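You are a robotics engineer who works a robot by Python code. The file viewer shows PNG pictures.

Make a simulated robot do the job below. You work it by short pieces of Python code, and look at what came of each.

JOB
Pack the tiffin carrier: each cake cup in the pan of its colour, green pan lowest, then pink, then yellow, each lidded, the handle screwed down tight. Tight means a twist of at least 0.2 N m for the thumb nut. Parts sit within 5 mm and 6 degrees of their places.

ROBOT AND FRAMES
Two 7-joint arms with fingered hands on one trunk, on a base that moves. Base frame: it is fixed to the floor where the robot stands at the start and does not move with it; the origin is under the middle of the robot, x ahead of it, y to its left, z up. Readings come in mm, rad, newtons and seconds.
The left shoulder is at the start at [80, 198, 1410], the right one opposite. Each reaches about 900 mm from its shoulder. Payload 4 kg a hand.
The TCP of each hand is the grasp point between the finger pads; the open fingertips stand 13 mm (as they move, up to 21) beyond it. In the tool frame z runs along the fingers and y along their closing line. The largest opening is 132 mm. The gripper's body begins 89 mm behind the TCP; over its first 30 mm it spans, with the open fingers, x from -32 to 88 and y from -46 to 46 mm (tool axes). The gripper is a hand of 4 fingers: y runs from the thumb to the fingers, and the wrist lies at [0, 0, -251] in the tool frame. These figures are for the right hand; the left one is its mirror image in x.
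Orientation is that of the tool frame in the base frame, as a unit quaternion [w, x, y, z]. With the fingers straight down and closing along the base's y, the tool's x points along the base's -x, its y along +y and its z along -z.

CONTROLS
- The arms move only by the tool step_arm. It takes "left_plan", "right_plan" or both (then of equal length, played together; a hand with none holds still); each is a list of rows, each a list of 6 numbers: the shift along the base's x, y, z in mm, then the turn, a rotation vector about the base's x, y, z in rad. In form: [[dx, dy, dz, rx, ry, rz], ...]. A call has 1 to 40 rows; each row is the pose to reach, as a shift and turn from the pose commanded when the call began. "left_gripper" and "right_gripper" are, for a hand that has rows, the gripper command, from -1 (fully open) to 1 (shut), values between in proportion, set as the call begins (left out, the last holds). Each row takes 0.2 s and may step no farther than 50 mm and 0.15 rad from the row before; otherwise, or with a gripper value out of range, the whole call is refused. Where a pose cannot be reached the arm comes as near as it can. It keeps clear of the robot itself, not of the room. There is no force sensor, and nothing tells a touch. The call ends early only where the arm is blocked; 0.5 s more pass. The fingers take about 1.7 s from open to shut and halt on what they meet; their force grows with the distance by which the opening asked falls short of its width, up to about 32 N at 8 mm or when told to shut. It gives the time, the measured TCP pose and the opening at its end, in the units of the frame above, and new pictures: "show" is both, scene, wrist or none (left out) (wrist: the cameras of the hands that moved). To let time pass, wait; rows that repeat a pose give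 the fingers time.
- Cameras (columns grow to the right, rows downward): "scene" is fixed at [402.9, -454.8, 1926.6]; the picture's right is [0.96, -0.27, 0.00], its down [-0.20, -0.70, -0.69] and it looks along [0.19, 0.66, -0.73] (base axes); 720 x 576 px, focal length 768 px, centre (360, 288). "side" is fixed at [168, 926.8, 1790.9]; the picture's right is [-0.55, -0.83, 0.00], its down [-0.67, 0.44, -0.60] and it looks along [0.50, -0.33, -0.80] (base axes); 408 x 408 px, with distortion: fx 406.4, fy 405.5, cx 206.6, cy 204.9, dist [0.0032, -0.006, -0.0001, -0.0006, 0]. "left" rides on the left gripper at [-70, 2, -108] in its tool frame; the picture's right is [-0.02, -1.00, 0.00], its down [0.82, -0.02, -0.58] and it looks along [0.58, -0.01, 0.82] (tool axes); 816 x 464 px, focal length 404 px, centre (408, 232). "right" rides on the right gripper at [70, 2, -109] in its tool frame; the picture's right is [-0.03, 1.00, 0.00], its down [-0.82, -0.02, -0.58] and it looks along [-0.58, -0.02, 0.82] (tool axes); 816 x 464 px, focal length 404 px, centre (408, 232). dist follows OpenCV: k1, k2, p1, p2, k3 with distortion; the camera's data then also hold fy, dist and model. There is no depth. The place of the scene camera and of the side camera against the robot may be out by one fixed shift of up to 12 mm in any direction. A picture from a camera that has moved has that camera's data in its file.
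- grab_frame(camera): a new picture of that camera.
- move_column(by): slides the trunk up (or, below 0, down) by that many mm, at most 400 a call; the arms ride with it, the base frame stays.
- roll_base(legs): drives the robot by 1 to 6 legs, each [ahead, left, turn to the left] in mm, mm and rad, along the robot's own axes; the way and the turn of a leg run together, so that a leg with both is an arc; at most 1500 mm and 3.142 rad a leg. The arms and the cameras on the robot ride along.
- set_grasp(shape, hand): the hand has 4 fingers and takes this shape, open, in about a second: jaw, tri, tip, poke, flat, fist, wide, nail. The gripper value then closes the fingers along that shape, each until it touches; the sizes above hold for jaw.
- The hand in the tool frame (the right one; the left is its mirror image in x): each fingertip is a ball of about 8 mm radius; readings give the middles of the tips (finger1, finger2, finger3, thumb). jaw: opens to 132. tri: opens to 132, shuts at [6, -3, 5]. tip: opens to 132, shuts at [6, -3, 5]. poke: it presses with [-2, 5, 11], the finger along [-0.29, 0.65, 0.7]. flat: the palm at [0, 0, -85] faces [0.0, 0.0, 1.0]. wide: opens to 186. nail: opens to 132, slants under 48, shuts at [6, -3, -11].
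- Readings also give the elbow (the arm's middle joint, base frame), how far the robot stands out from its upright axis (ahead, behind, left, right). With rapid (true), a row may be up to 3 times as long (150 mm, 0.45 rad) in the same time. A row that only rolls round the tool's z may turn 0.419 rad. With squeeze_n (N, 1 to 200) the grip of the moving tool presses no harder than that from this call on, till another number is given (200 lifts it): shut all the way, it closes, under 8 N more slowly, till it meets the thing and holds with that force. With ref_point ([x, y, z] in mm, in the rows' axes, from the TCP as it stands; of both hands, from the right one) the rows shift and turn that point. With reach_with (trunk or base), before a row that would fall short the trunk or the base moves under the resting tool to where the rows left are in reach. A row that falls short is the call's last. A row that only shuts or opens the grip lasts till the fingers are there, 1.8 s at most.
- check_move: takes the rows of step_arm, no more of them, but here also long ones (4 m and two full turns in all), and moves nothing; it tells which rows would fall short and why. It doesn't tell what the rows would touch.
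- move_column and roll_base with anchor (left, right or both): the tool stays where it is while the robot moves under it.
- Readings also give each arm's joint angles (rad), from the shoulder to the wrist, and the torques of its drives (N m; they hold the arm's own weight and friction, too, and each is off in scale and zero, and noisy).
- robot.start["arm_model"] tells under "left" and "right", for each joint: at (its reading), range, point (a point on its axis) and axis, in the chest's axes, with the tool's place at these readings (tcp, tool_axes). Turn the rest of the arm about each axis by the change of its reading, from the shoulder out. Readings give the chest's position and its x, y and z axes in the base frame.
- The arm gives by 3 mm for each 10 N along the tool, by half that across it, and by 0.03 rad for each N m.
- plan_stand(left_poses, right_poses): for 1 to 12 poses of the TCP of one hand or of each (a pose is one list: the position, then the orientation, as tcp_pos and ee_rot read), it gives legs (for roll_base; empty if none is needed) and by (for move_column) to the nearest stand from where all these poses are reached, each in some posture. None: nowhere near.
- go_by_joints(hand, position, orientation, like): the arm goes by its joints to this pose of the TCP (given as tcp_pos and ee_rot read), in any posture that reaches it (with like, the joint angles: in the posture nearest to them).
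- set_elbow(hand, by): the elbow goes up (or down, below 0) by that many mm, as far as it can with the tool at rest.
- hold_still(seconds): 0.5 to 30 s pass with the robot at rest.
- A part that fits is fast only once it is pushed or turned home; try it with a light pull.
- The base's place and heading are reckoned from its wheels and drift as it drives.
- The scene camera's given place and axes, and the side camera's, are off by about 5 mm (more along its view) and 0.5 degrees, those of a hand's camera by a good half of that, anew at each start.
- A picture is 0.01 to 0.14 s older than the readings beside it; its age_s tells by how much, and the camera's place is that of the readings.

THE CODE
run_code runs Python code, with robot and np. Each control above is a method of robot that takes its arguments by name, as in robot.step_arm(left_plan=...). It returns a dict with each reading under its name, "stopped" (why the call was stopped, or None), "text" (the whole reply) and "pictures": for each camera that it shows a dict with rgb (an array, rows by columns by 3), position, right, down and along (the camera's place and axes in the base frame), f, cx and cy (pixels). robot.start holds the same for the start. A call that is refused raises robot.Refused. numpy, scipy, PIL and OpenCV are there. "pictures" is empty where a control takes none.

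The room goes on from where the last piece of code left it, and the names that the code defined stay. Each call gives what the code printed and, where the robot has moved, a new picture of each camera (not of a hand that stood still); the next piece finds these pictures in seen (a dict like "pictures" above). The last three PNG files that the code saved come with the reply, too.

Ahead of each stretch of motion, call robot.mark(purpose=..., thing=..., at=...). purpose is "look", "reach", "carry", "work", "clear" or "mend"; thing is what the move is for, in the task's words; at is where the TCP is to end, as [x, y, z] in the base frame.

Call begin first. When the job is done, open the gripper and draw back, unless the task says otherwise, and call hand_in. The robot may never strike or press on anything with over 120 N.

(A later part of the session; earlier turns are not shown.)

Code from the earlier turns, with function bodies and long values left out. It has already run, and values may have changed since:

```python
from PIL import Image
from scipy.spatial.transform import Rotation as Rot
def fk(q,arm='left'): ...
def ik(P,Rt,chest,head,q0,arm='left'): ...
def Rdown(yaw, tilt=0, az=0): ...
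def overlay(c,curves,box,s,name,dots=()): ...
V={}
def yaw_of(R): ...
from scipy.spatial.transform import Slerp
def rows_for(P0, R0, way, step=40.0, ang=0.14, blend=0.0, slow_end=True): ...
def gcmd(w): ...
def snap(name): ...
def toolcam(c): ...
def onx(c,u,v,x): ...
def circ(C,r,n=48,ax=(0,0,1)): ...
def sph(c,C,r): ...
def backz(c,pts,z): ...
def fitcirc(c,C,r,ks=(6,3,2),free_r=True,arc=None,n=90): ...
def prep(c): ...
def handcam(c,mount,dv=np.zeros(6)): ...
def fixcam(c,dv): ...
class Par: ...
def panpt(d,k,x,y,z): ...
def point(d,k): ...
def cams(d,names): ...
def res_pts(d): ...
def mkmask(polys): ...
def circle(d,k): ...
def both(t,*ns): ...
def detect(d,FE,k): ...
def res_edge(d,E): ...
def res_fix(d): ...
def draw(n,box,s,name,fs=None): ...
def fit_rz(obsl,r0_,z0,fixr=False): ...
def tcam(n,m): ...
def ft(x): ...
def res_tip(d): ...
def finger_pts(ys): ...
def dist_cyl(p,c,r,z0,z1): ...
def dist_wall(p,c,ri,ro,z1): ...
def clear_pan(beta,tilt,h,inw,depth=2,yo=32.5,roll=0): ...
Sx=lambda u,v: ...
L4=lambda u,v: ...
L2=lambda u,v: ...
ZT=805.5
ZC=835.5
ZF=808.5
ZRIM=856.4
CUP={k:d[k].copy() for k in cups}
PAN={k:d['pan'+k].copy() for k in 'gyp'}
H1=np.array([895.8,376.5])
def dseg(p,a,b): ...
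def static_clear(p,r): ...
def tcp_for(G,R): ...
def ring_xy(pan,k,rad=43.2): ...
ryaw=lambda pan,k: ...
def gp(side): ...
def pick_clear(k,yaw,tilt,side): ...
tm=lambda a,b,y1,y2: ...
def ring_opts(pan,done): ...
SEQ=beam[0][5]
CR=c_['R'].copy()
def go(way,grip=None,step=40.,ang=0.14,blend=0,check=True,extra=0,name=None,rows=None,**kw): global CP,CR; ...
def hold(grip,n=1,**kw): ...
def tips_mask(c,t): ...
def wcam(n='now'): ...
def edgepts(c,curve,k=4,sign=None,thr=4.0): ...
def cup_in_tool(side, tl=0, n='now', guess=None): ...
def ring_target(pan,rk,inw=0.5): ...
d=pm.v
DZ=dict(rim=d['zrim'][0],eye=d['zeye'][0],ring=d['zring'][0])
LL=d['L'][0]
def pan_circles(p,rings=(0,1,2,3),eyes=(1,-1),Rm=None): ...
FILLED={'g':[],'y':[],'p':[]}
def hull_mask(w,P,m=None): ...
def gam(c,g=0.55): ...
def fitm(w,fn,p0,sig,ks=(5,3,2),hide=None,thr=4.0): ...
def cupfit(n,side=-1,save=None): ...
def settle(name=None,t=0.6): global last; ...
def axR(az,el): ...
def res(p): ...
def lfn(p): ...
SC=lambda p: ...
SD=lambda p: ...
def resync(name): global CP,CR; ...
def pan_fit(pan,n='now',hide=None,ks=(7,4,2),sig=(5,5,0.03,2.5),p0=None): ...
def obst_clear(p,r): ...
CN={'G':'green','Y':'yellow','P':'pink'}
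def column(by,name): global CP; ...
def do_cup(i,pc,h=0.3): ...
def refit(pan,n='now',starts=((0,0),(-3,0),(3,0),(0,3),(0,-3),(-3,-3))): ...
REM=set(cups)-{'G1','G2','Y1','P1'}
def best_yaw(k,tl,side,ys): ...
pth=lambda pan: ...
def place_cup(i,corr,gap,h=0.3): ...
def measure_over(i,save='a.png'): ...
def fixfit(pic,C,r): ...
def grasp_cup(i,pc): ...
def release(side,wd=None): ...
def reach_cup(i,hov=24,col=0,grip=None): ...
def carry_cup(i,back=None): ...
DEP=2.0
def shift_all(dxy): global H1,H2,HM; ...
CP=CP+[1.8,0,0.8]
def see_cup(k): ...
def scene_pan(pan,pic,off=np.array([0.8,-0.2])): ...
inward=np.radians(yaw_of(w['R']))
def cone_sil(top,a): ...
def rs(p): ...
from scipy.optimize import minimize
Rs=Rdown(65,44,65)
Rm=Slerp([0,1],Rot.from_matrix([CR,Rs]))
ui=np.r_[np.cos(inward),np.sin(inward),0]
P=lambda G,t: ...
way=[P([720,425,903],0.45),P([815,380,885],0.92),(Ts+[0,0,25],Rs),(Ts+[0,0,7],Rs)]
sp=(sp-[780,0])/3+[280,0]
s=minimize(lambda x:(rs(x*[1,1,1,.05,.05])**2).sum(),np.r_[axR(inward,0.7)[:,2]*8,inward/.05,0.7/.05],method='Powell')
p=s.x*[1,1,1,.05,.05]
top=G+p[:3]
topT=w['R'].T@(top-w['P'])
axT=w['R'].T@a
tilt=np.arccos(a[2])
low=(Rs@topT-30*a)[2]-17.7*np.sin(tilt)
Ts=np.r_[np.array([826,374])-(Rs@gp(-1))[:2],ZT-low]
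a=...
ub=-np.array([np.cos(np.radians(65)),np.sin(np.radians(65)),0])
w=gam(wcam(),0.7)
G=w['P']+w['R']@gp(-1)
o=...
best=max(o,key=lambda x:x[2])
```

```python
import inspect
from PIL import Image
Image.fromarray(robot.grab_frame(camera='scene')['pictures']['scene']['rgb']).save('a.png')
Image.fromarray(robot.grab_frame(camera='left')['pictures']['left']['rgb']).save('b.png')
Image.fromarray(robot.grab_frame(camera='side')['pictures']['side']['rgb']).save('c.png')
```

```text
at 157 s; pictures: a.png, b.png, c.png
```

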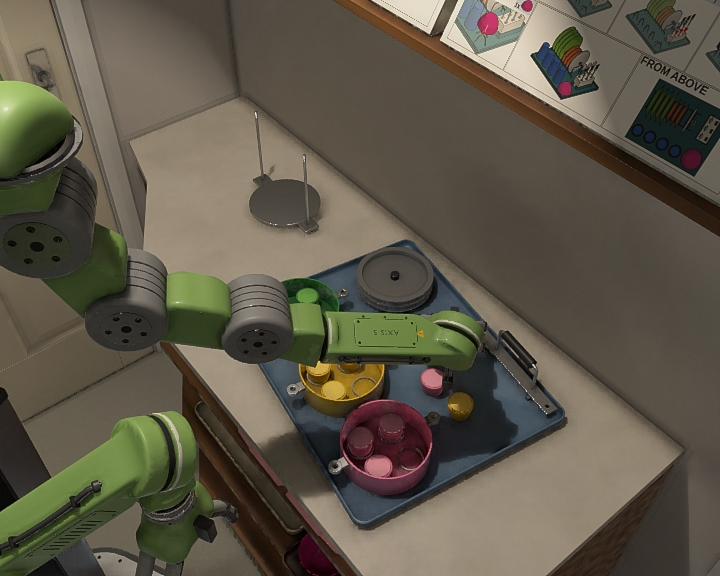

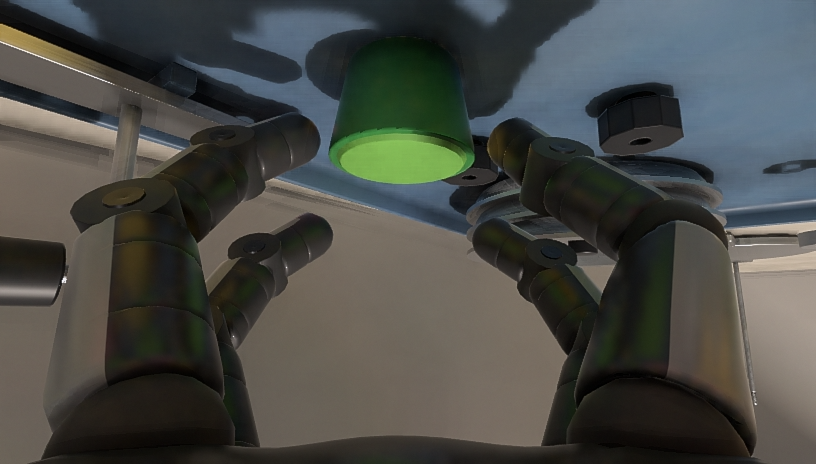

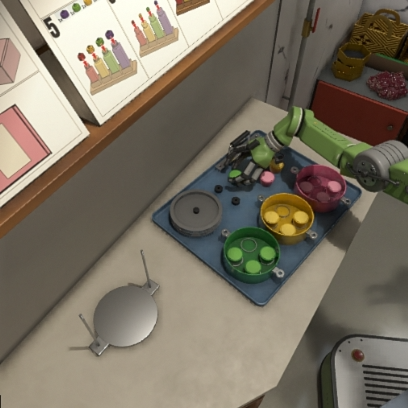

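```python
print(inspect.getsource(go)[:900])
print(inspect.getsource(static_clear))
print(V['now']['q'],V['now']['tips'],V['now']['P0'],yaw_of(CR))
print(cupfit('now',-1))
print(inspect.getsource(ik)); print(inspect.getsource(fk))
print({k:np.round(v,2) for k,v in d.items()}); print(DZ,LL,ZF,ZRIM)
print(robot.start['arm_model']['left'])
```

```text
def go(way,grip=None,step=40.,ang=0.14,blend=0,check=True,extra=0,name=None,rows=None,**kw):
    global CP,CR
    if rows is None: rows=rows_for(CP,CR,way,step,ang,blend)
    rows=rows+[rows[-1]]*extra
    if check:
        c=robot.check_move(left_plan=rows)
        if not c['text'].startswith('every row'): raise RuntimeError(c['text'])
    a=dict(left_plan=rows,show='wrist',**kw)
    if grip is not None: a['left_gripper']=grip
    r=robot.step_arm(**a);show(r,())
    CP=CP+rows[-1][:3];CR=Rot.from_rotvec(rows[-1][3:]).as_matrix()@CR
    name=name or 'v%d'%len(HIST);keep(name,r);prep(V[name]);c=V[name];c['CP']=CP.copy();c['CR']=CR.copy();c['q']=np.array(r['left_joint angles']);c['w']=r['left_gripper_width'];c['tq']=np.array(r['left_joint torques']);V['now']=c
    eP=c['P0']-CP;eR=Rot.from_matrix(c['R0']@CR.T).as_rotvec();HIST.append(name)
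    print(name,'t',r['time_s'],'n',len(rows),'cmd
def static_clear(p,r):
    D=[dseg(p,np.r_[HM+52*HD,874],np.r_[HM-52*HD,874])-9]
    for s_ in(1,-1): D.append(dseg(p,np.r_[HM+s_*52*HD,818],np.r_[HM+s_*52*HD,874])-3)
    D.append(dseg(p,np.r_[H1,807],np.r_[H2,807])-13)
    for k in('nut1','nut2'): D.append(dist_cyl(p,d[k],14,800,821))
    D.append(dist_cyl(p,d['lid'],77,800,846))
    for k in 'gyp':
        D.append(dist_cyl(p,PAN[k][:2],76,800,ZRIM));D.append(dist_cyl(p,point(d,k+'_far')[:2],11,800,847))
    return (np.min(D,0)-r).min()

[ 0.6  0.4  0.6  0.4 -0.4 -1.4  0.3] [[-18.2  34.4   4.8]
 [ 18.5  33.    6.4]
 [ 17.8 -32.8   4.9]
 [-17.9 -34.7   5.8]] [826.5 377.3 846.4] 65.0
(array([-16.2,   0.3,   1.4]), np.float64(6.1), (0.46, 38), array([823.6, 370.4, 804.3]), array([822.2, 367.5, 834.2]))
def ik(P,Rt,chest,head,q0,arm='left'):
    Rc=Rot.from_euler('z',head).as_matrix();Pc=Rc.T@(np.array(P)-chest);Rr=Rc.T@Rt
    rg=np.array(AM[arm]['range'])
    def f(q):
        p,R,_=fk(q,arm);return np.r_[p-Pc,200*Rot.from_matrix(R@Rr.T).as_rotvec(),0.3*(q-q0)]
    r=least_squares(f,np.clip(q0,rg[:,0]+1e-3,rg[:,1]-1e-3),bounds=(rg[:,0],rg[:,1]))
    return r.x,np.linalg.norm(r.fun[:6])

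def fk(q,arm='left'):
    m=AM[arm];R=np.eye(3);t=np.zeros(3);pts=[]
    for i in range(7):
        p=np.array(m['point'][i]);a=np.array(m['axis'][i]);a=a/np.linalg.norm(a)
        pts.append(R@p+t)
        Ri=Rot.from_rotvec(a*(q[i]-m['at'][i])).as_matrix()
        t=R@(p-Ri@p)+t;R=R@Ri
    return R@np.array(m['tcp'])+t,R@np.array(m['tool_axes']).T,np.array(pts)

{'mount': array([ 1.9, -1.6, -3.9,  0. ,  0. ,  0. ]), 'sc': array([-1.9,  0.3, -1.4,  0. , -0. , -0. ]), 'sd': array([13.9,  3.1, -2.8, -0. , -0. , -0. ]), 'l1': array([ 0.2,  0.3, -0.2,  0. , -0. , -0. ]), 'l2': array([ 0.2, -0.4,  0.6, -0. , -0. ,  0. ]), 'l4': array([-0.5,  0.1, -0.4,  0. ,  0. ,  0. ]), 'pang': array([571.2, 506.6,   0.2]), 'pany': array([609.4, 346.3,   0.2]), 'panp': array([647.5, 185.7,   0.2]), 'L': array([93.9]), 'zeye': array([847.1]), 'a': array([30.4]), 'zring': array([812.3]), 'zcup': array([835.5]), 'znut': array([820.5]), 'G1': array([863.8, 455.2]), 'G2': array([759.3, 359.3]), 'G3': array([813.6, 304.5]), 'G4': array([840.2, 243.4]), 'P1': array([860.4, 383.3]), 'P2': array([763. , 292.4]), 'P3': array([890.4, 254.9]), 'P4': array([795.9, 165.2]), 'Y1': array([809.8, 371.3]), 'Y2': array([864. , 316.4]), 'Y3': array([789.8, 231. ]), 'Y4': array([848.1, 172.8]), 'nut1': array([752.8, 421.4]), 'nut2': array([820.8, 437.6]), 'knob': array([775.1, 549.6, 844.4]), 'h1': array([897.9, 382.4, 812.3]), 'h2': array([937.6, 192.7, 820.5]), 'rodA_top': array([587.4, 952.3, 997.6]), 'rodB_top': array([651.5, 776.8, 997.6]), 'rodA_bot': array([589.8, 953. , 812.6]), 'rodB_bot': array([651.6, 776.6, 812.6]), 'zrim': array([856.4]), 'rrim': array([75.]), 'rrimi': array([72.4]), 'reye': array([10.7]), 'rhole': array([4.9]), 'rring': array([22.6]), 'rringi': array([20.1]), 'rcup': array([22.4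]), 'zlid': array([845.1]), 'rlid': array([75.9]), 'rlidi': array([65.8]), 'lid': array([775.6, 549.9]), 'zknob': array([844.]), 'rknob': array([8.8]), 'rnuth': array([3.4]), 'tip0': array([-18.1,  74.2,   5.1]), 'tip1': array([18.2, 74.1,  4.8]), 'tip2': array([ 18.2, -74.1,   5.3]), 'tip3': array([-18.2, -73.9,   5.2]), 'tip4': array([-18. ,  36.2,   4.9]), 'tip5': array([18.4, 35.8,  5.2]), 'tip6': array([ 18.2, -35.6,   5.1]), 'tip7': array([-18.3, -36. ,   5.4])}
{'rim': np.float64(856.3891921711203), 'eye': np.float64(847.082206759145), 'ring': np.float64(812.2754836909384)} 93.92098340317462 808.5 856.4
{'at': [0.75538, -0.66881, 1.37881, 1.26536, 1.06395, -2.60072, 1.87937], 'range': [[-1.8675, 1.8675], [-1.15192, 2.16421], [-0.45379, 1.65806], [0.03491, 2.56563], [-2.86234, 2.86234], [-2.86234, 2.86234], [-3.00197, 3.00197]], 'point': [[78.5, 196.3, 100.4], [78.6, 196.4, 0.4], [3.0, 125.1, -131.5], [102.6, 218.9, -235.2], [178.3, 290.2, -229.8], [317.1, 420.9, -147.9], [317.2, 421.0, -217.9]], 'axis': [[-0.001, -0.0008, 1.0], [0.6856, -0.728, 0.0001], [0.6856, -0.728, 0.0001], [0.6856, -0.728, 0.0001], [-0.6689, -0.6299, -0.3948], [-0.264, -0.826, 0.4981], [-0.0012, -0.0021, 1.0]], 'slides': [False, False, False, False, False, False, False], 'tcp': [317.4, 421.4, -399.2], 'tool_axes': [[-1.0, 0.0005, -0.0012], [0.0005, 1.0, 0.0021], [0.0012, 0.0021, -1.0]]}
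at 157 s; pictures: none, as the robot has not moved
```

```python
CUP['G4']=np.array([824.6,370.5]);SEQ[9]=('G4',65.,17,-1,3,152.5,6.0)
print(pick_clear('G4',65,17,-1)[0], REM)
G0=CP+CR@gp(-1);err=V['now']['P0']-CP;G1=np.r_[CUP['G4'],ZC-DEP]-0.4*err
print(G0,G1)
way=[]
for t in np.linspace(0.2,1,5):
    R_=Rdown(65,44+(17-44)*t,65);way.append((G0+t*(G1-G0)-R_@gp(-1),R_))
robot.mark(purpose='mend',thing='green cake cup',at=list(way[-1][0]))
go(way,step=20,ang=0.13,name='G4_re');settle()
inh,sw,q_,foot,top=cupfit('now',-1,save='a.png');e=top-[0,0,DEP]-(V['now']['P0']+V['now']['R0']@gp(-1));print(inh,sw,q_,top,'cup - pinch',e)
```

```text
16.98096974498362 {'Y3', 'P2'}
[823.5 368.6 832.6] [825.  370.5 834.5]
G4_re t 158.2 n 5 cmd [831.7 384.9 844.6] err [-0.3 -1.5  0.1] [ 3.  1. -2.] w 50.9 q [0.76, 0.6, 0.56, 0.24, 0.16, -1.5, 0.0] chest z 1347.9
  settled t 158.2 moved [0. 0. 0.] err [-0.3 -1.5  0.1] [ 3.  1. -2.] w 50.9
[-16.4  -1.    4.3] -0.6 (0.24, 105) [824.4 370.8 835.7] cup - pinch [-0.3  1.8 -0.8]
at 158 s; pictures: scene, left, side, a.png
```

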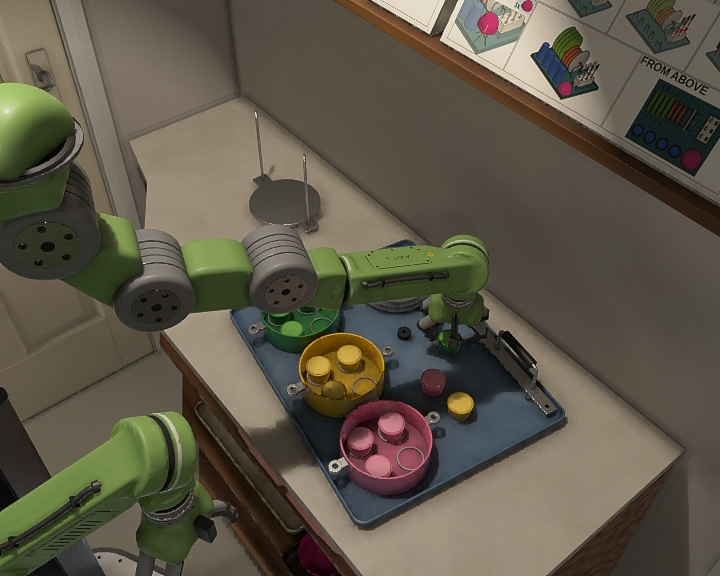

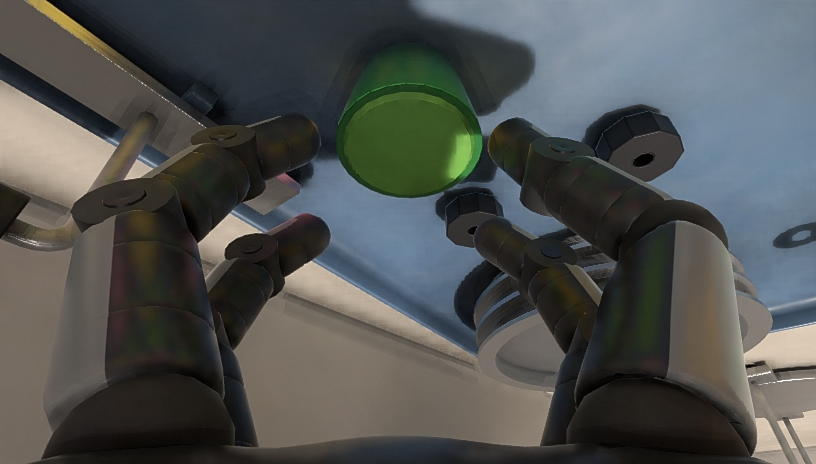

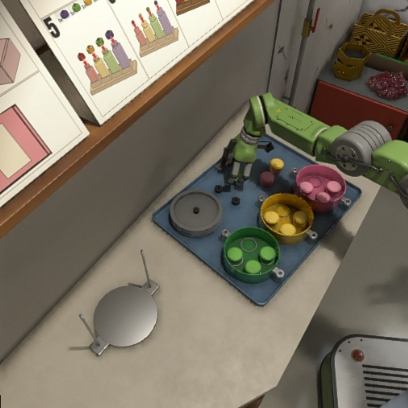

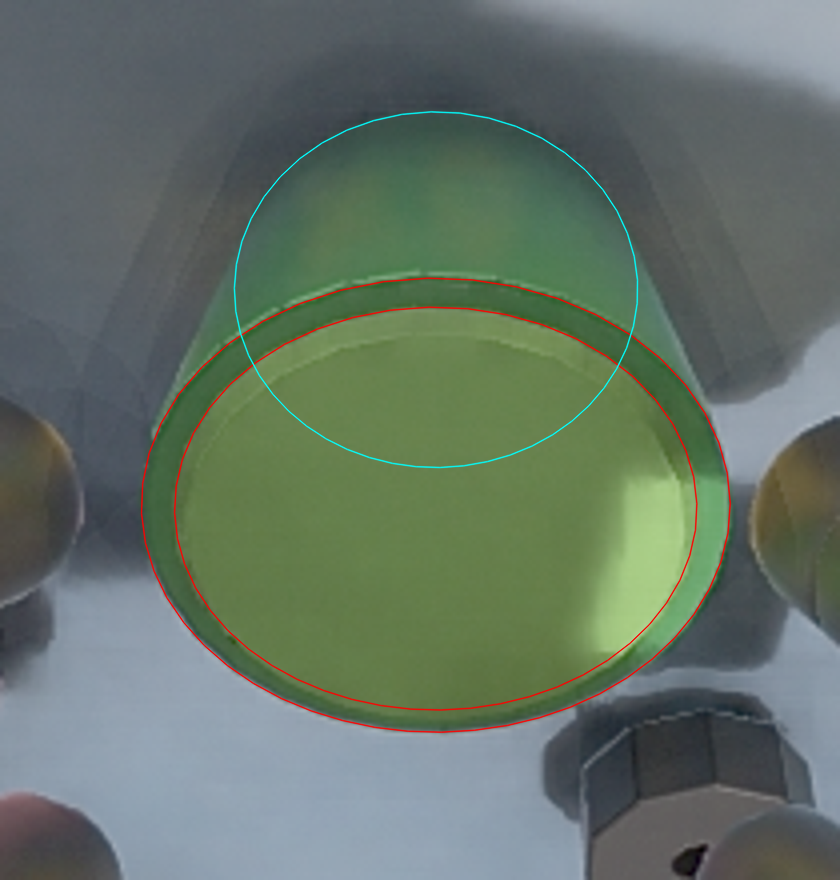

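```python
def carry2(i):
    k,y,tl,side,rk,ry,_=SEQ[i];pan=k[0].lower();R0=CR.copy();G0=CP+CR@gp(side)
    R=Rdown(ry,tl,ry);T=ring_target(pan,rk,1.5);zf=G0[2]+(ZF-ZT)
    Rm=Slerp([0,1],Rot.from_matrix([R0,R]))
    P=lambda xy,z,R_:(np.r_[xy,z]-R_@gp(side),R_)
    robot.mark(purpose='carry',thing=CN[k[0]]+' cake cup',at=list(P(T,zf,R)[0]))
    L=lambda t:G0[:2]+t*(T-G0[:2])
    way=[P(L(0),884,R0),P(L(0.12),906,Rm(0.06).as_matrix())]+[P(L(t),908,Rm(t).as_matrix()) for t in(0.3,0.5,0.7)]+[P(L(0.93),904,Rm(0.97).as_matrix()),P(T,897,R)]
    go(way,blend=6,step=42,name=k+'_high');settle()
hold(gcmd(37),squeeze_n=7,name='G4_grip');print(V['now']['tips'][:,1]);print(cupfit('now',-1)[:3])
carry2(9)
corr,gap,pp,ok=measure_over(9);print(ok)
```

```text
G4_grip t 159.3 n 1 cmd [831.7 384.9 844.6] err [-0.1 -1.4 -0.4] [ 3.  2. -2.] w 36.4 q [0.76, 0.6, 0.56, 0.24, 0.16, -1.5, 0.0] chest z 1347.9
[ 28.7  18.5 -15.3 -27.1]
(array([-14.2,   1.2,   5.5]), np.float64(-3.6), (0.31, 55))
G4_high t 162.6 n 14 cmd [594.  491.4 907.1] err [ 0.6 -0.1 -1. ] [-7. -3.  1.] w 36.3 q [1.1, -0.17, 1.48, 0.3, 0.59, -2.26, 1.48] chest z 1343.5
  settled t 162.6 moved [0. 0. 0.] err [ 0.6 -0.1 -1. ] [-7. -3.  1.] w 36.3
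  in hand [-16.4   1.2   1.3] swing 1.2 0.26 57 | pan d [-1.1  1.2] -0.17 -1.0 0.22 160 | corr [-0.5 -1. ] gap 62.6
True
at 163 s; pictures: scene, left, side, a.png
```

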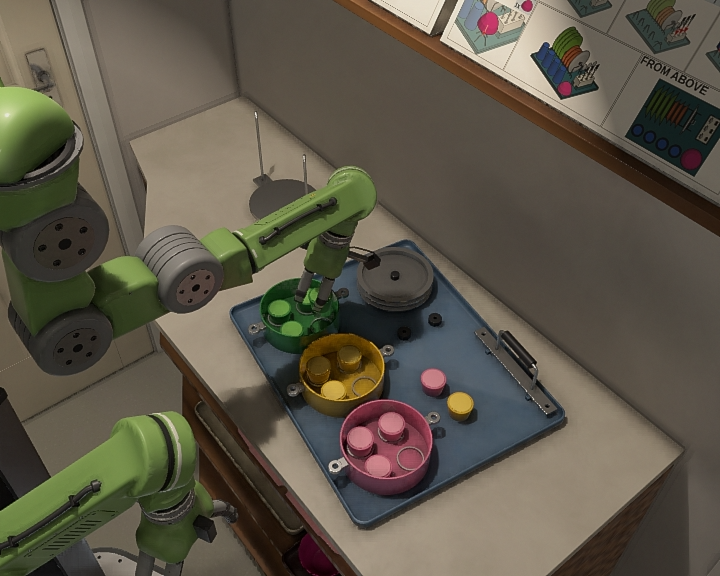

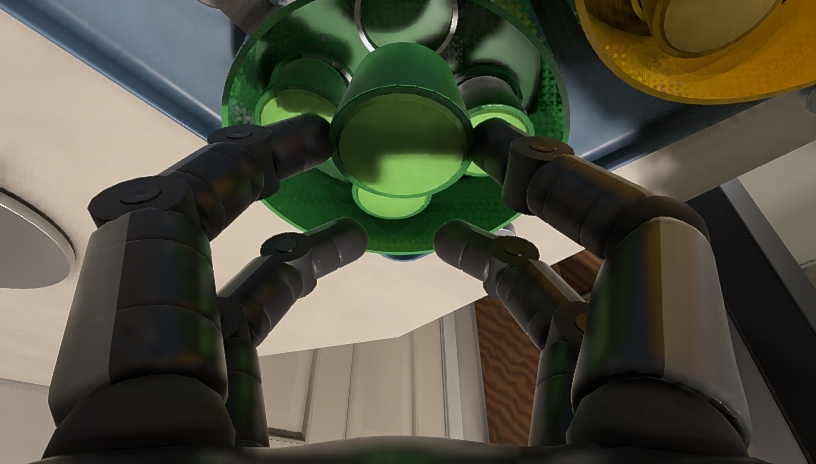

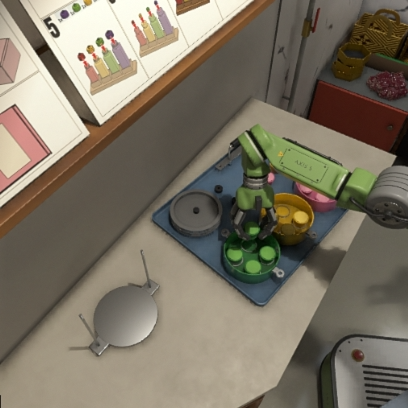

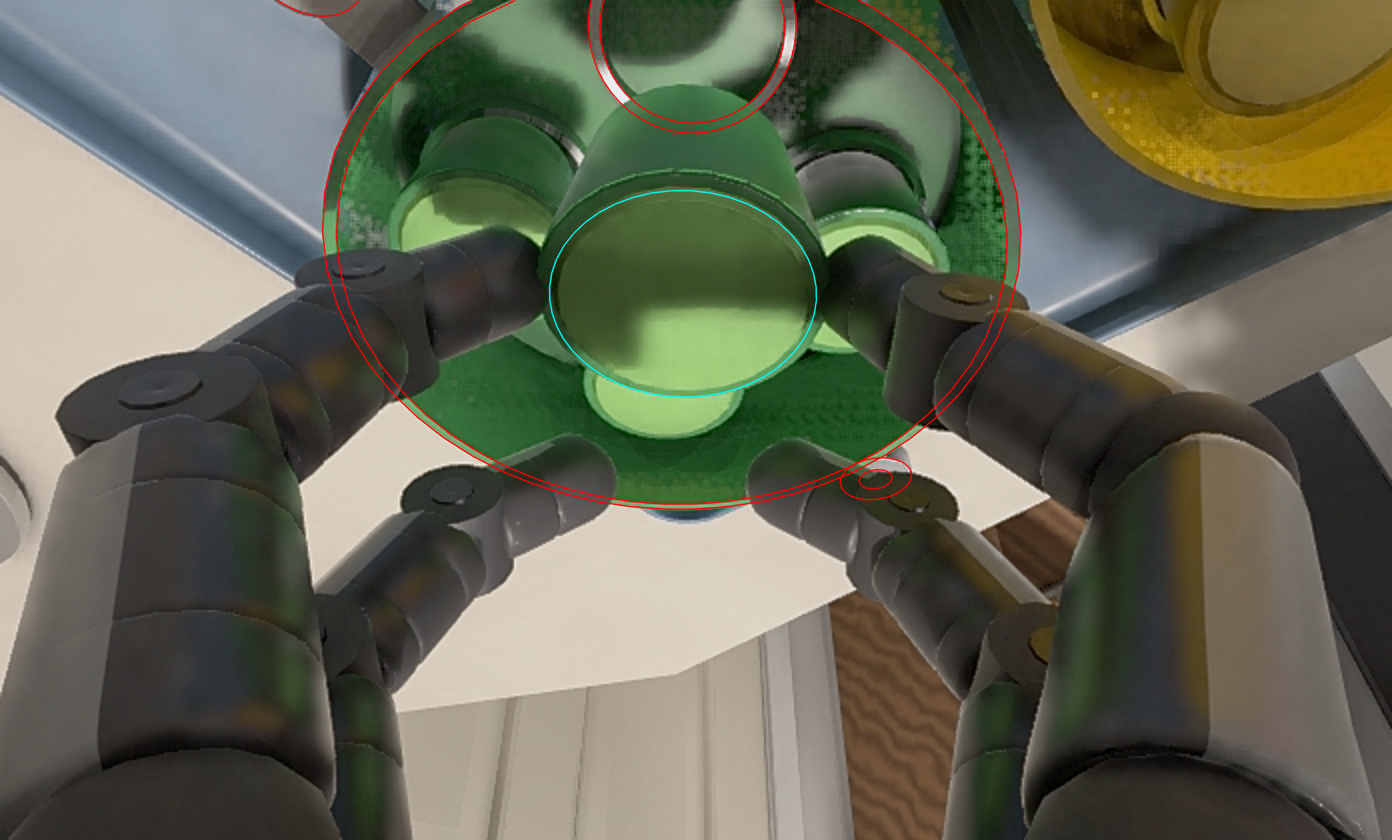

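```python
def place_clear(pan,rk,R,Ptcp,ys):
    F=finger_pts(ys);p=F[:,:3]@R.T+Ptcp;r=F[:,3]
    rho=np.linalg.norm(p[:,:2]-PAN[pan][:2],axis=1)
    dr=np.maximum(np.maximum(72.4-rho,rho-75.3),0);dz=np.maximum(p[:,2]-ZRIM,0)
    rim=(np.hypot(dr,dz)-r).min()
    return round(rim,1),[round((dist_cyl(p,ring_xy(pan,j),22.5,800,ZF+30)-r).min(),1) for j in FILLED[pan]]
w=wcam()
for h in (0.3,1.3,2.3,3.3):
    Pt=w['P']+np.r_[corr+pp[:2]*0-(pp[:2]-PAN['g'][:2]),-(gap-h)-pp[3]]
    print(h,place_clear('g',3,w['R'],Pt,[28,18,16,28]),place_clear('g',3,w['R'],Pt,[33.5,33,33,33.5]))
```

```text
0.3 (np.float64(-0.8), [np.float64(-0.5), np.float64(1.9), np.float64(23.2)]) (np.float64(-3.2), [np.float64(-1.2), np.float64(-1.5), np.float64(28.0)])
1.3 (np.float64(-0.6), [np.float64(0.4), np.float64(2.7), np.float64(23.5)]) (np.float64(-2.7), [np.float64(-0.2), np.float64(-0.5), np.float64(28.2)])
2.3 (np.float64(-0.2), [np.float64(1.3), np.float64(3.4), np.float64(23.7)]) (np.float64(-2.3), [np.float64(0.8), np.float64(0.5), np.float64(28.4)])
3.3 (np.float64(0.2), [np.float64(2.2), np.float64(4.2), np.float64(24.0)]) (np.float64(-2.1), [np.float64(1.8), np.float64(1.5), np.float64(28.7)])
at 163 s; pictures: none, as the robot has not moved
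```

```python
def lower2(i,corr,gap,g=13):
    k,y,tl,side,rk,ry,_=SEQ[i];err=V['now']['P0']-CP
    dxy=corr+0.35*err[:2]+CR[:2,0]*1.0
    go([(CP+np.r_[dxy,-12],CR),(CP+np.r_[dxy,-(gap-g)],CR)],step=20,name=k+'_over');settle()
    return measure_over(i)
corr,gap,pp,ok=lower2(9,corr,gap);print(ok)
if ok: print(place_cup(9,corr,gap,h=2.8))
```

```text
G4_over t 163.9 n 4 cmd [592.8 490.8 857.5] err [ 0.2 -0.8 -0.8] [ 2.  0. -2.] w 38.9 q [1.09, -0.15, 1.34, 0.33, 0.5, -2.12, 1.42] chest z 1343.5
  settled t 163.9 moved [0. 0. 0.] err [ 0.2 -0.8 -0.8] [ 2.  0. -2.] w 38.9
  in hand [-14.1   0.9   5.6] swing -3.2 0.52 60 | pan d [-1.   1.6] -0.08 -0.7 0.5 181 | corr [ 3.5 -0. ] gap 9.4
False
at 164 s; pictures: scene, left, side, a.png
```

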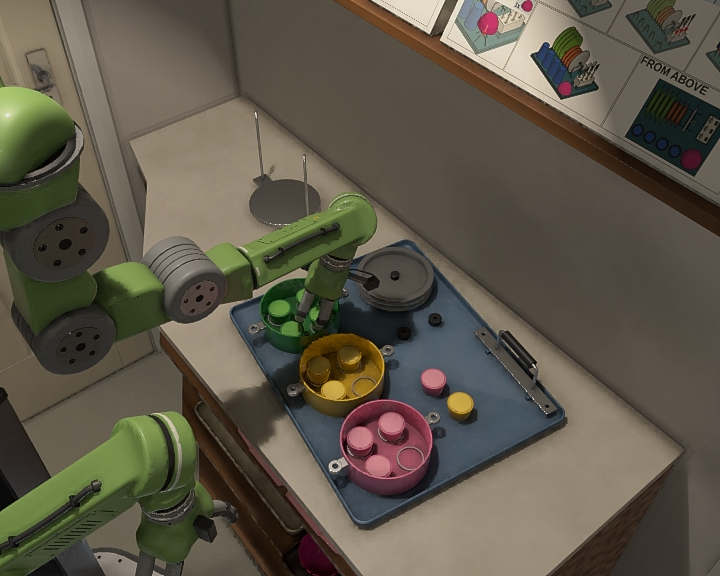

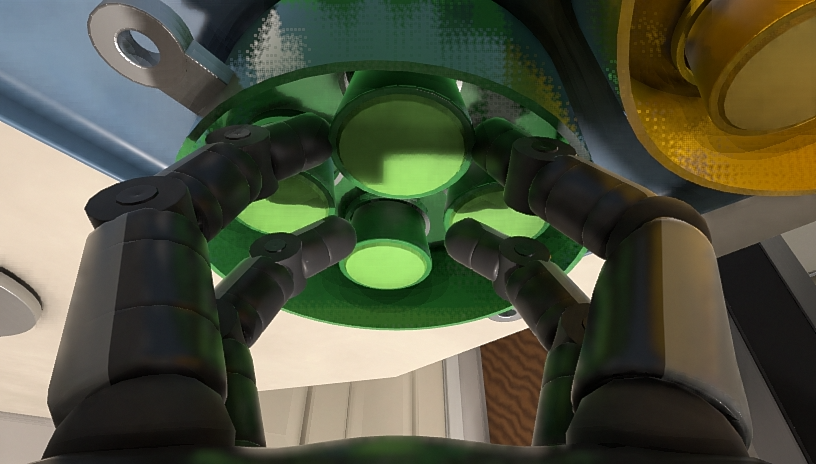

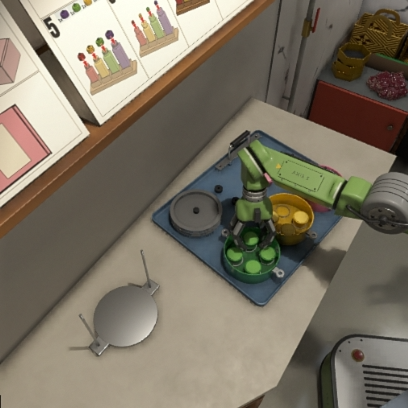

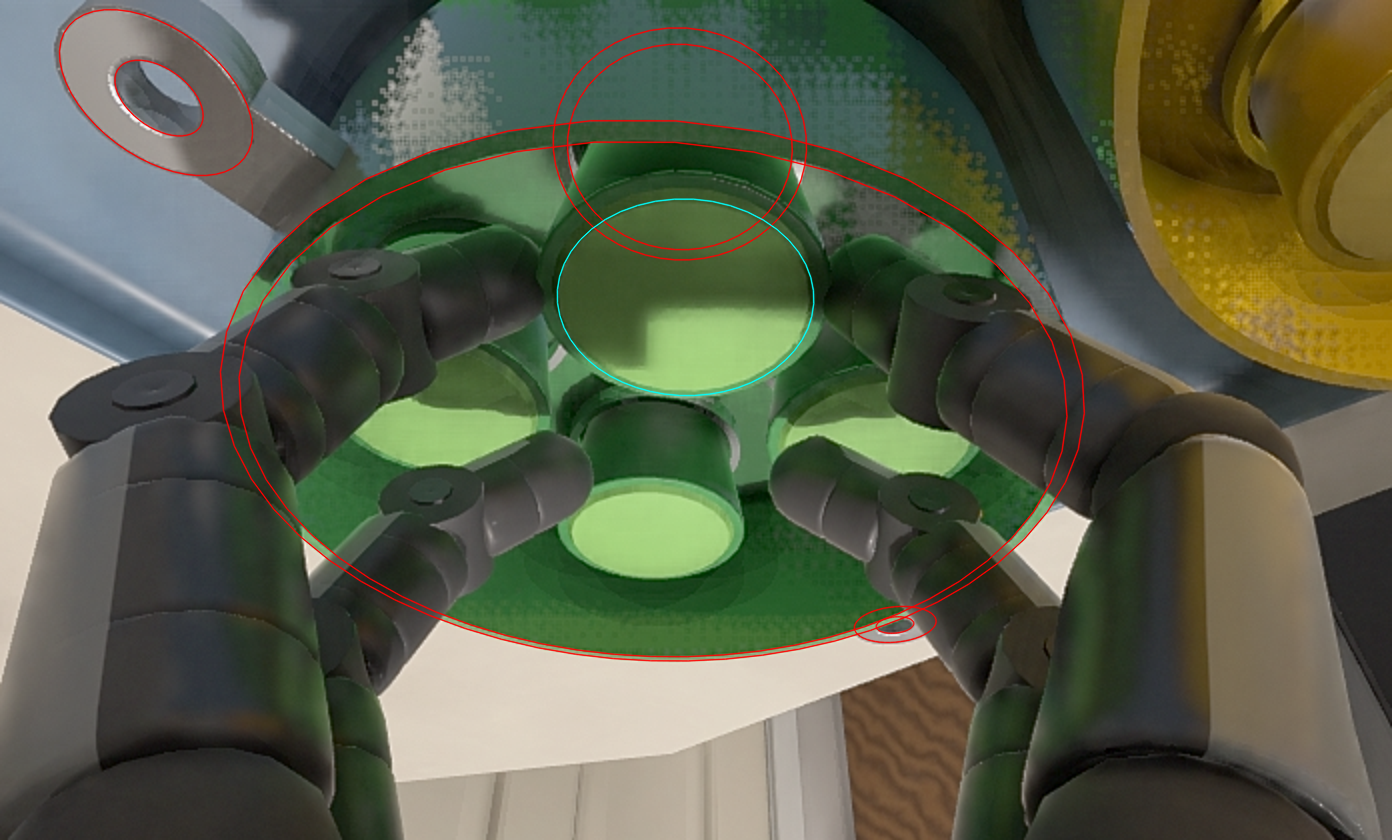

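```python
w=gam(wcam(),0.55);w.pop('sm');R=w['R']
def cupcurves(inh,sw):
    top=w['P']+R@np.array(inh);Rm=Rot.from_rotvec(R[:,1]*np.radians(sw)).as_matrix()
    return [(circ(top,22.45,ax=Rm[:,2]),(255,0,0)),(circ(top-0.4*Rm[:,2],20,ax=Rm[:,2]),(255,0,0))]
overlay(w,[],(310,50,500,220),5,'a.png')
overlay(w,cupcurves([-16.4,1.2,1.3],1.2),(310,50,500,220),5,'b.png')
overlay(w,cupcurves([-14.1,0.9,5.6],-3.2),(310,50,500,220),5,'c.png')
```

```text
at 164 s; pictures: a.png, b.png, c.png
```

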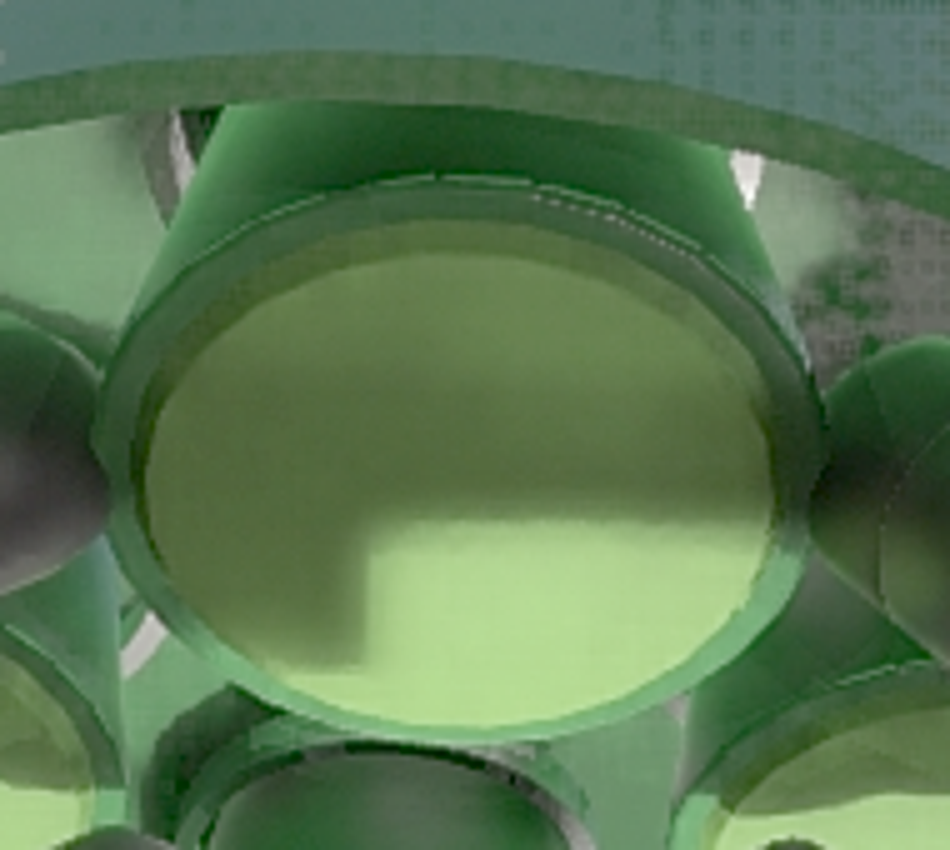

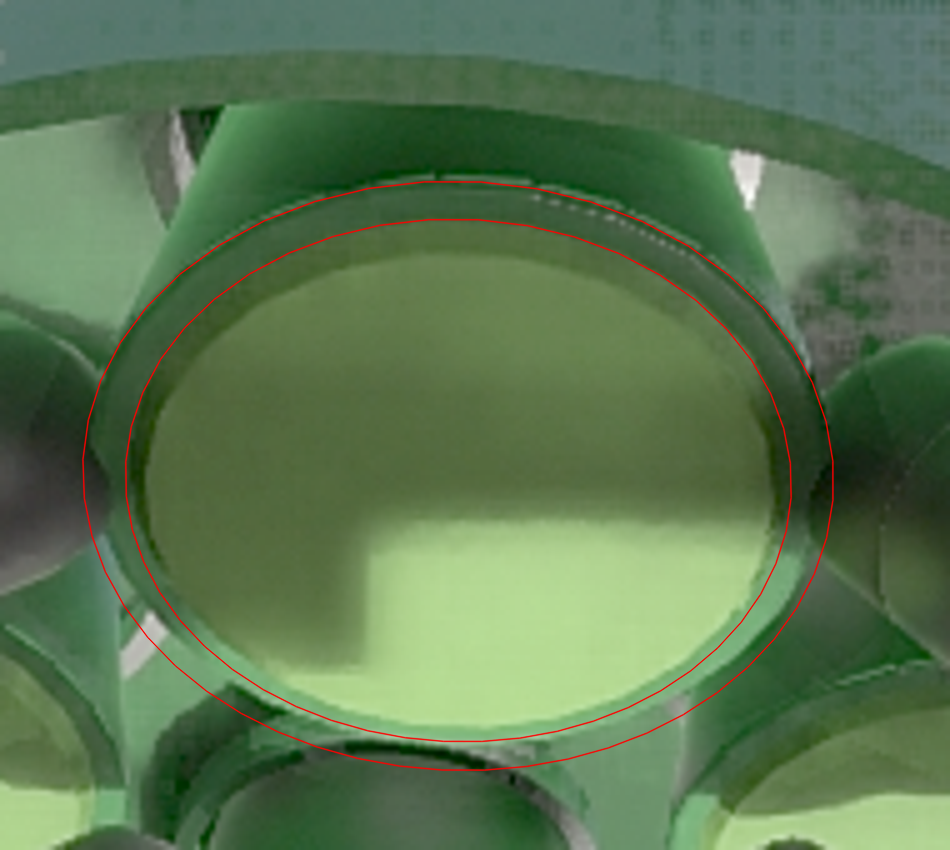

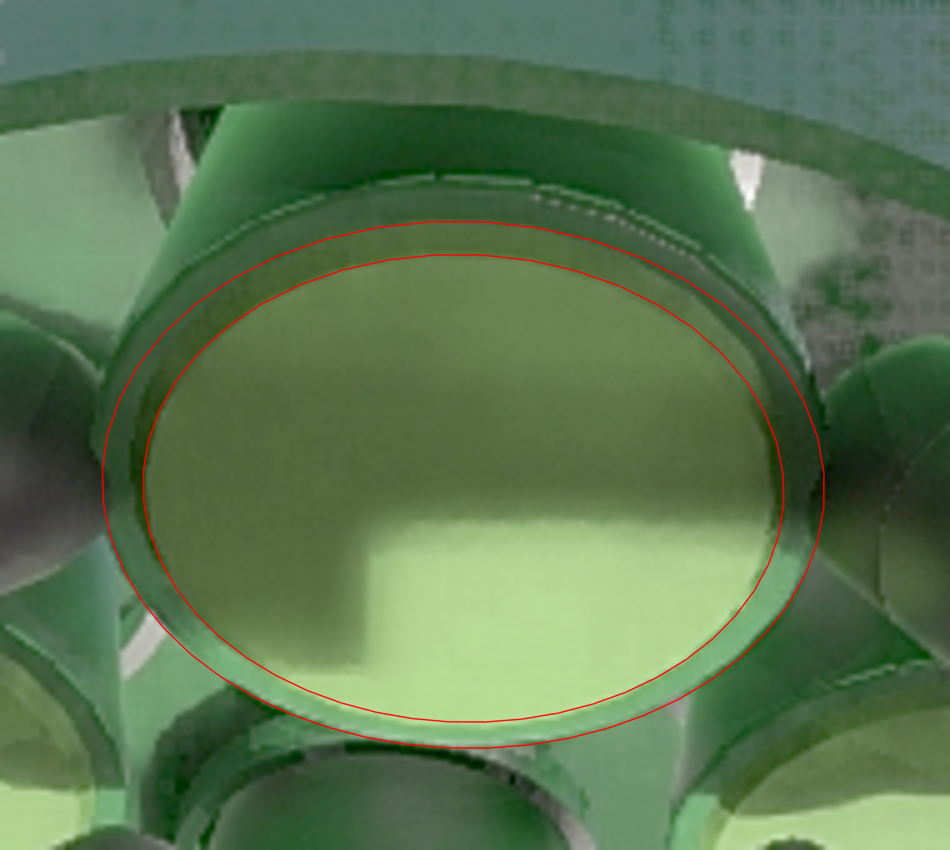

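```python
def cupmodel(w,p):
    R=w['R'];Rm=Rot.from_rotvec(R[:,1]*p[3]).as_matrix();yaw=yaw_of(R);Rm=Rm@Rot.from_euler('z',yaw,degrees=True).as_matrix();n=Rm[:,2]
    return [(p[:3],22.45,Rm),(p[:3]-0.2*n,20.0,Rm,(110,250)),(p[:3]+1.9*n,19.6,Rm)]
def cupfit(n,side=-1,save=None):
    w=gam(wcam(n),0.55);w.pop('sm');R=w['R']
    C0=w['P']+R@gp(side)+[0,0,DEP];best=None
    for dx in(-1.5,0,1.5):
        for dz in(-1,1):
            for t0 in(-0.07,0,0.07):
                p,r_,n_=fitm(w,lambda p:cupmodel(w,p),np.r_[C0+dx*R[:,0]+[0,0,dz],t0],[3,3,1.2,0.1],ks=(3,2),thr=1.5)
                if best is None or n_>best[2]: best=(p,r_,n_)
    p=best[0];Rm=Rot.from_rotvec(R[:,1]*p[3]).as_matrix()
    if save: overlay(w,[(circ(c_[0],c_[1],ax=Rm[:,2]),(255,0,0)) for c_ in cupmodel(w,p)]+[(circ(p[:3]-30*Rm[:,2],17.7,ax=Rm[:,2]),(0,255,255))],(300,15,510,235),4,save)
    return R.T@(p[:3]-w['P']),round(np.degrees(p[3]),1),best[1:],p[:3]-30*Rm[:,2],p[:3]
for n in ('G4_re','G4_grip','G4_high','G4_over'): print(n,cupfit(n,-1,'b.png' if n=='G4_over' else 'c.png')[:3])
corr,gap,pp,ok=measure_over(9)
```

```text
G4_re (array([-16.4,  -1. ,   4.4]), np.float64(-0.5), (0.22, 132))
G4_grip (array([-16.5,   1.2,   3. ]), np.float64(-1.2), (0.19, 104))
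G4_high (array([-16.3,   1.3,   4.9]), np.float64(-3.2), (0.33, 103))
G4_over (array([-16.4,   1.2,   4.6]), np.float64(-3.4), (0.35, 100))
  in hand [-16.4   1.2   4.6] swing -3.4 0.35 100 | pan d [-1.   1.6] -0.09 -0.7 0.47 180 | corr [1.  0.9] gap 9.8
at 164 s; pictures: c.png, b.png, a.png
```

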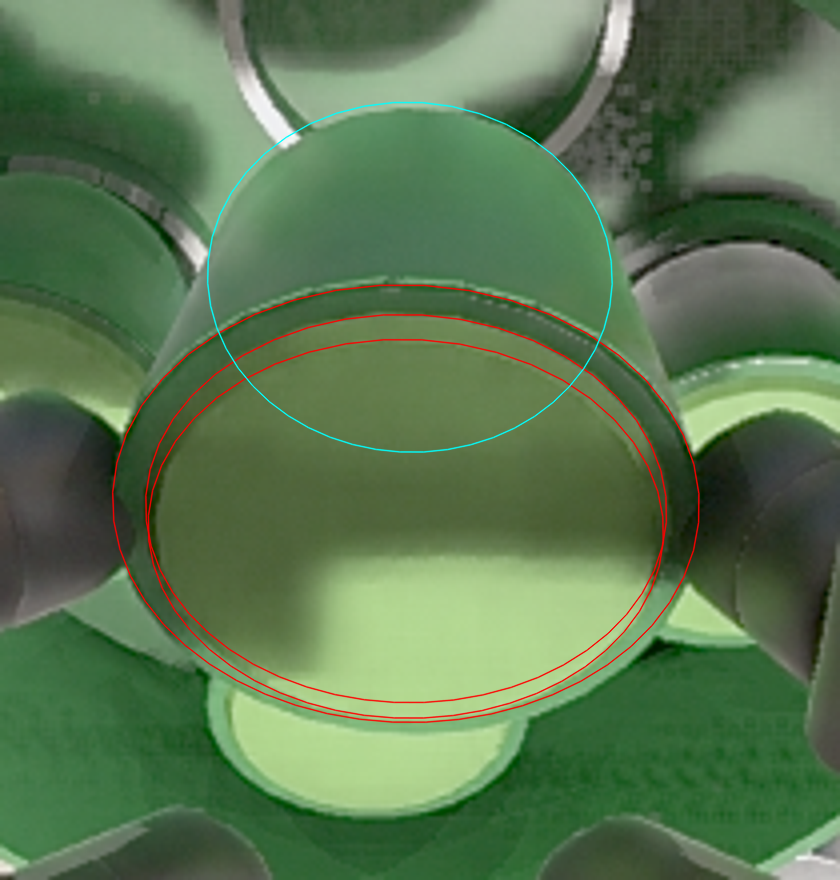

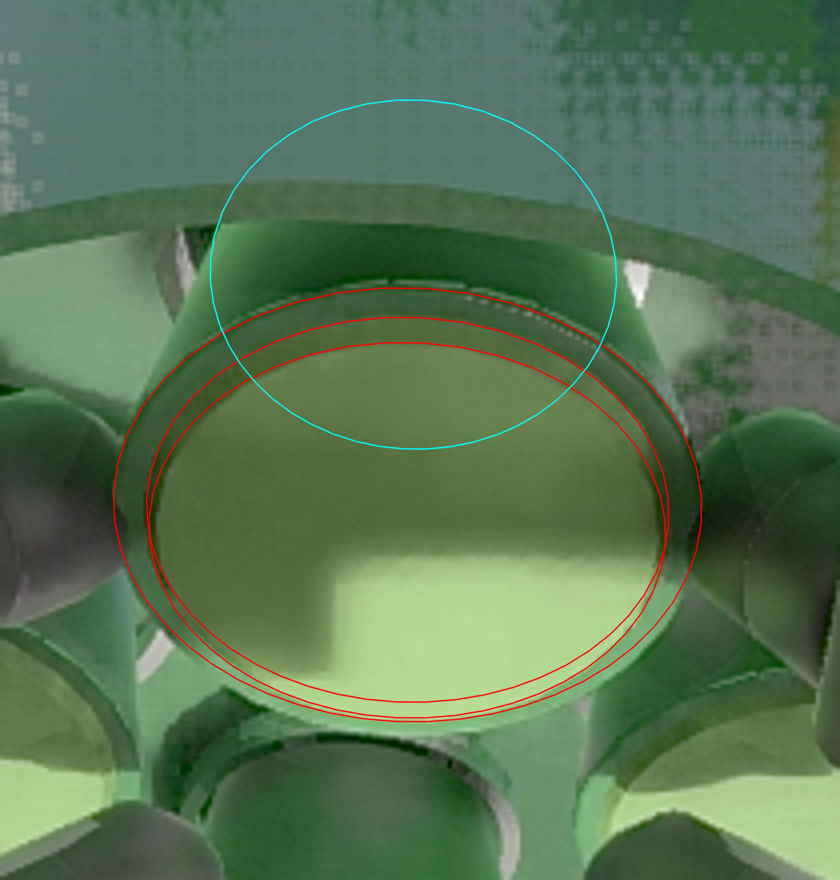

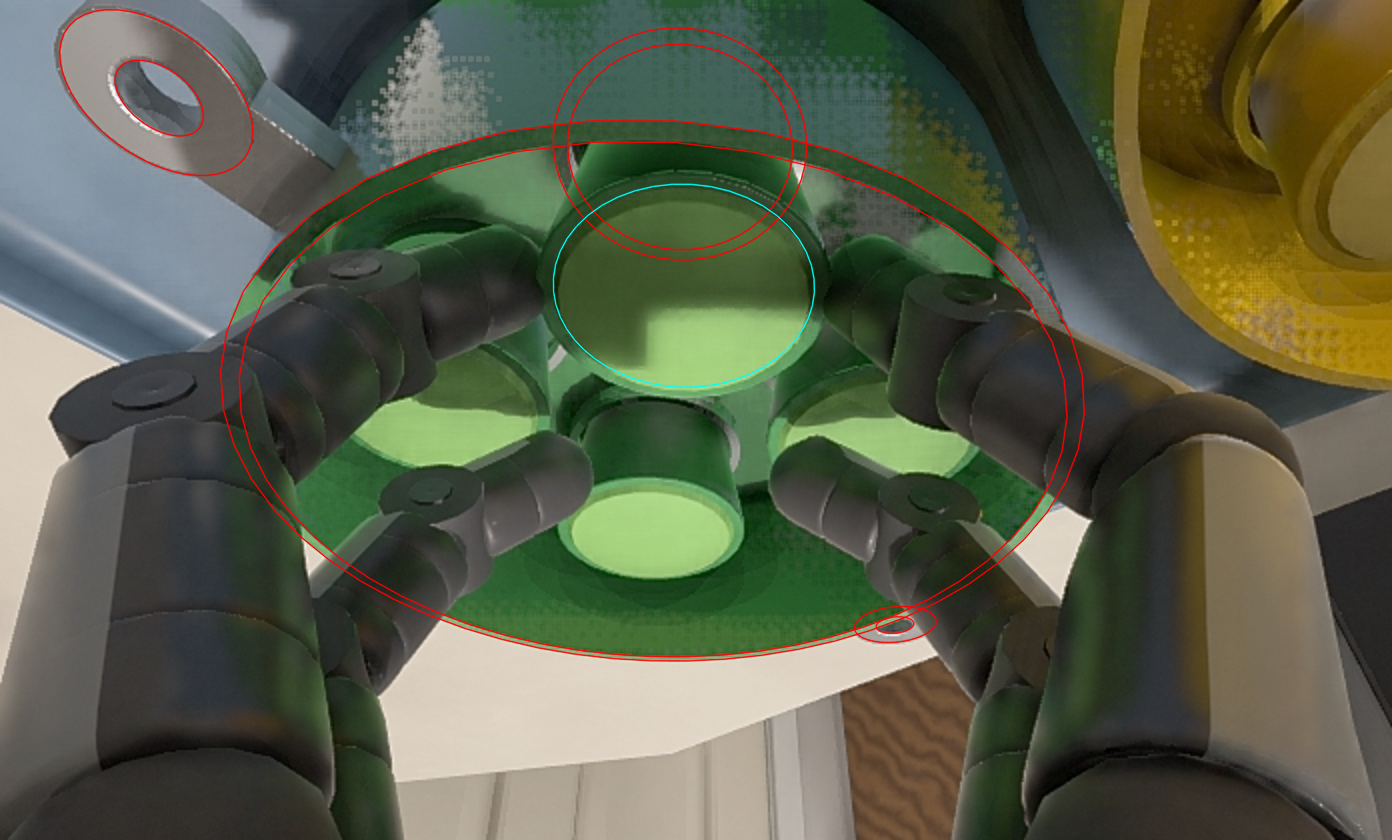

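```python
cupfit_img=cupfit;INH=None
def cupfit(n,side=-1,save=None):
    if INH is None: return cupfit_img(n,side,save)
    w=wcam(n);top=w['P']+w['R']@INH[0];Rm=Rot.from_rotvec(w['R'][:,1]*np.radians(INH[1])).as_matrix()
    return INH[0],INH[1],(0.2,100),top-30*Rm[:,2],top
INH=(np.array([-16.5,1.2,3.2]),-1.4)
src=inspect.getsource(measure_over).replace("rp<0.45","rp<0.56");exec(src)
corr,gap,pp,ok=measure_over(9)
print(place_cup(9,corr,gap,h=2.5));INH=None
```

```text
in hand [-16.5   1.2   3.2] swing -1.4 0.2 100 | pan d [-1.   1.6] -0.09 -0.7 0.48 183 | corr [1.  0.9] gap 11.0
v87 t 165.0 n 3 cmd [593.5 491.6 848.7] err [ 0.7 -0.9 -0.1] [ 2.  1. -1.] w 39.0 q [1.1, -0.13, 1.31, 0.33, 0.48, -2.09, 1.4] chest z 1343.5
  in hand [-16.5   1.2   3.2] swing -1.4 0.2 100 | pan d [-0.2  0.3] -0.11 -0.2 0.5 149 | corr [ 0.6 -1.1] gap 2.4
v88 t 166.3 n 1 cmd [593.5 491.6 848.7] err [-0.8 -0.   0.7] [ 0. -2. -1.] w 50.9 q [1.1, -0.13, 1.31, 0.33, 0.48, -2.09, 1.4] chest z 1343.5
  tips [ 34.7  31.1 -28.9 -34.4]
  settled t 166.3 moved [ 0.1 -0.1 -0. ] err [-0.8 -0.1  0.7] [-0. -2. -1.] w 50.9
pan g [1.  0.3] 0.58 -0.0 0.46 173
   cup 2 off [-1.4 -0.8  0.1] 0.29 33
   cup 0 off [1.6 0.7 0.3] 0.28 23
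   cup 1 off [ 2.3 -1.3  0.2] 0.2 86
   cup 3 off [-1.   1.1  0.2] 0.4 80
True
at 166 s; pictures: scene, left, side, a.png
```

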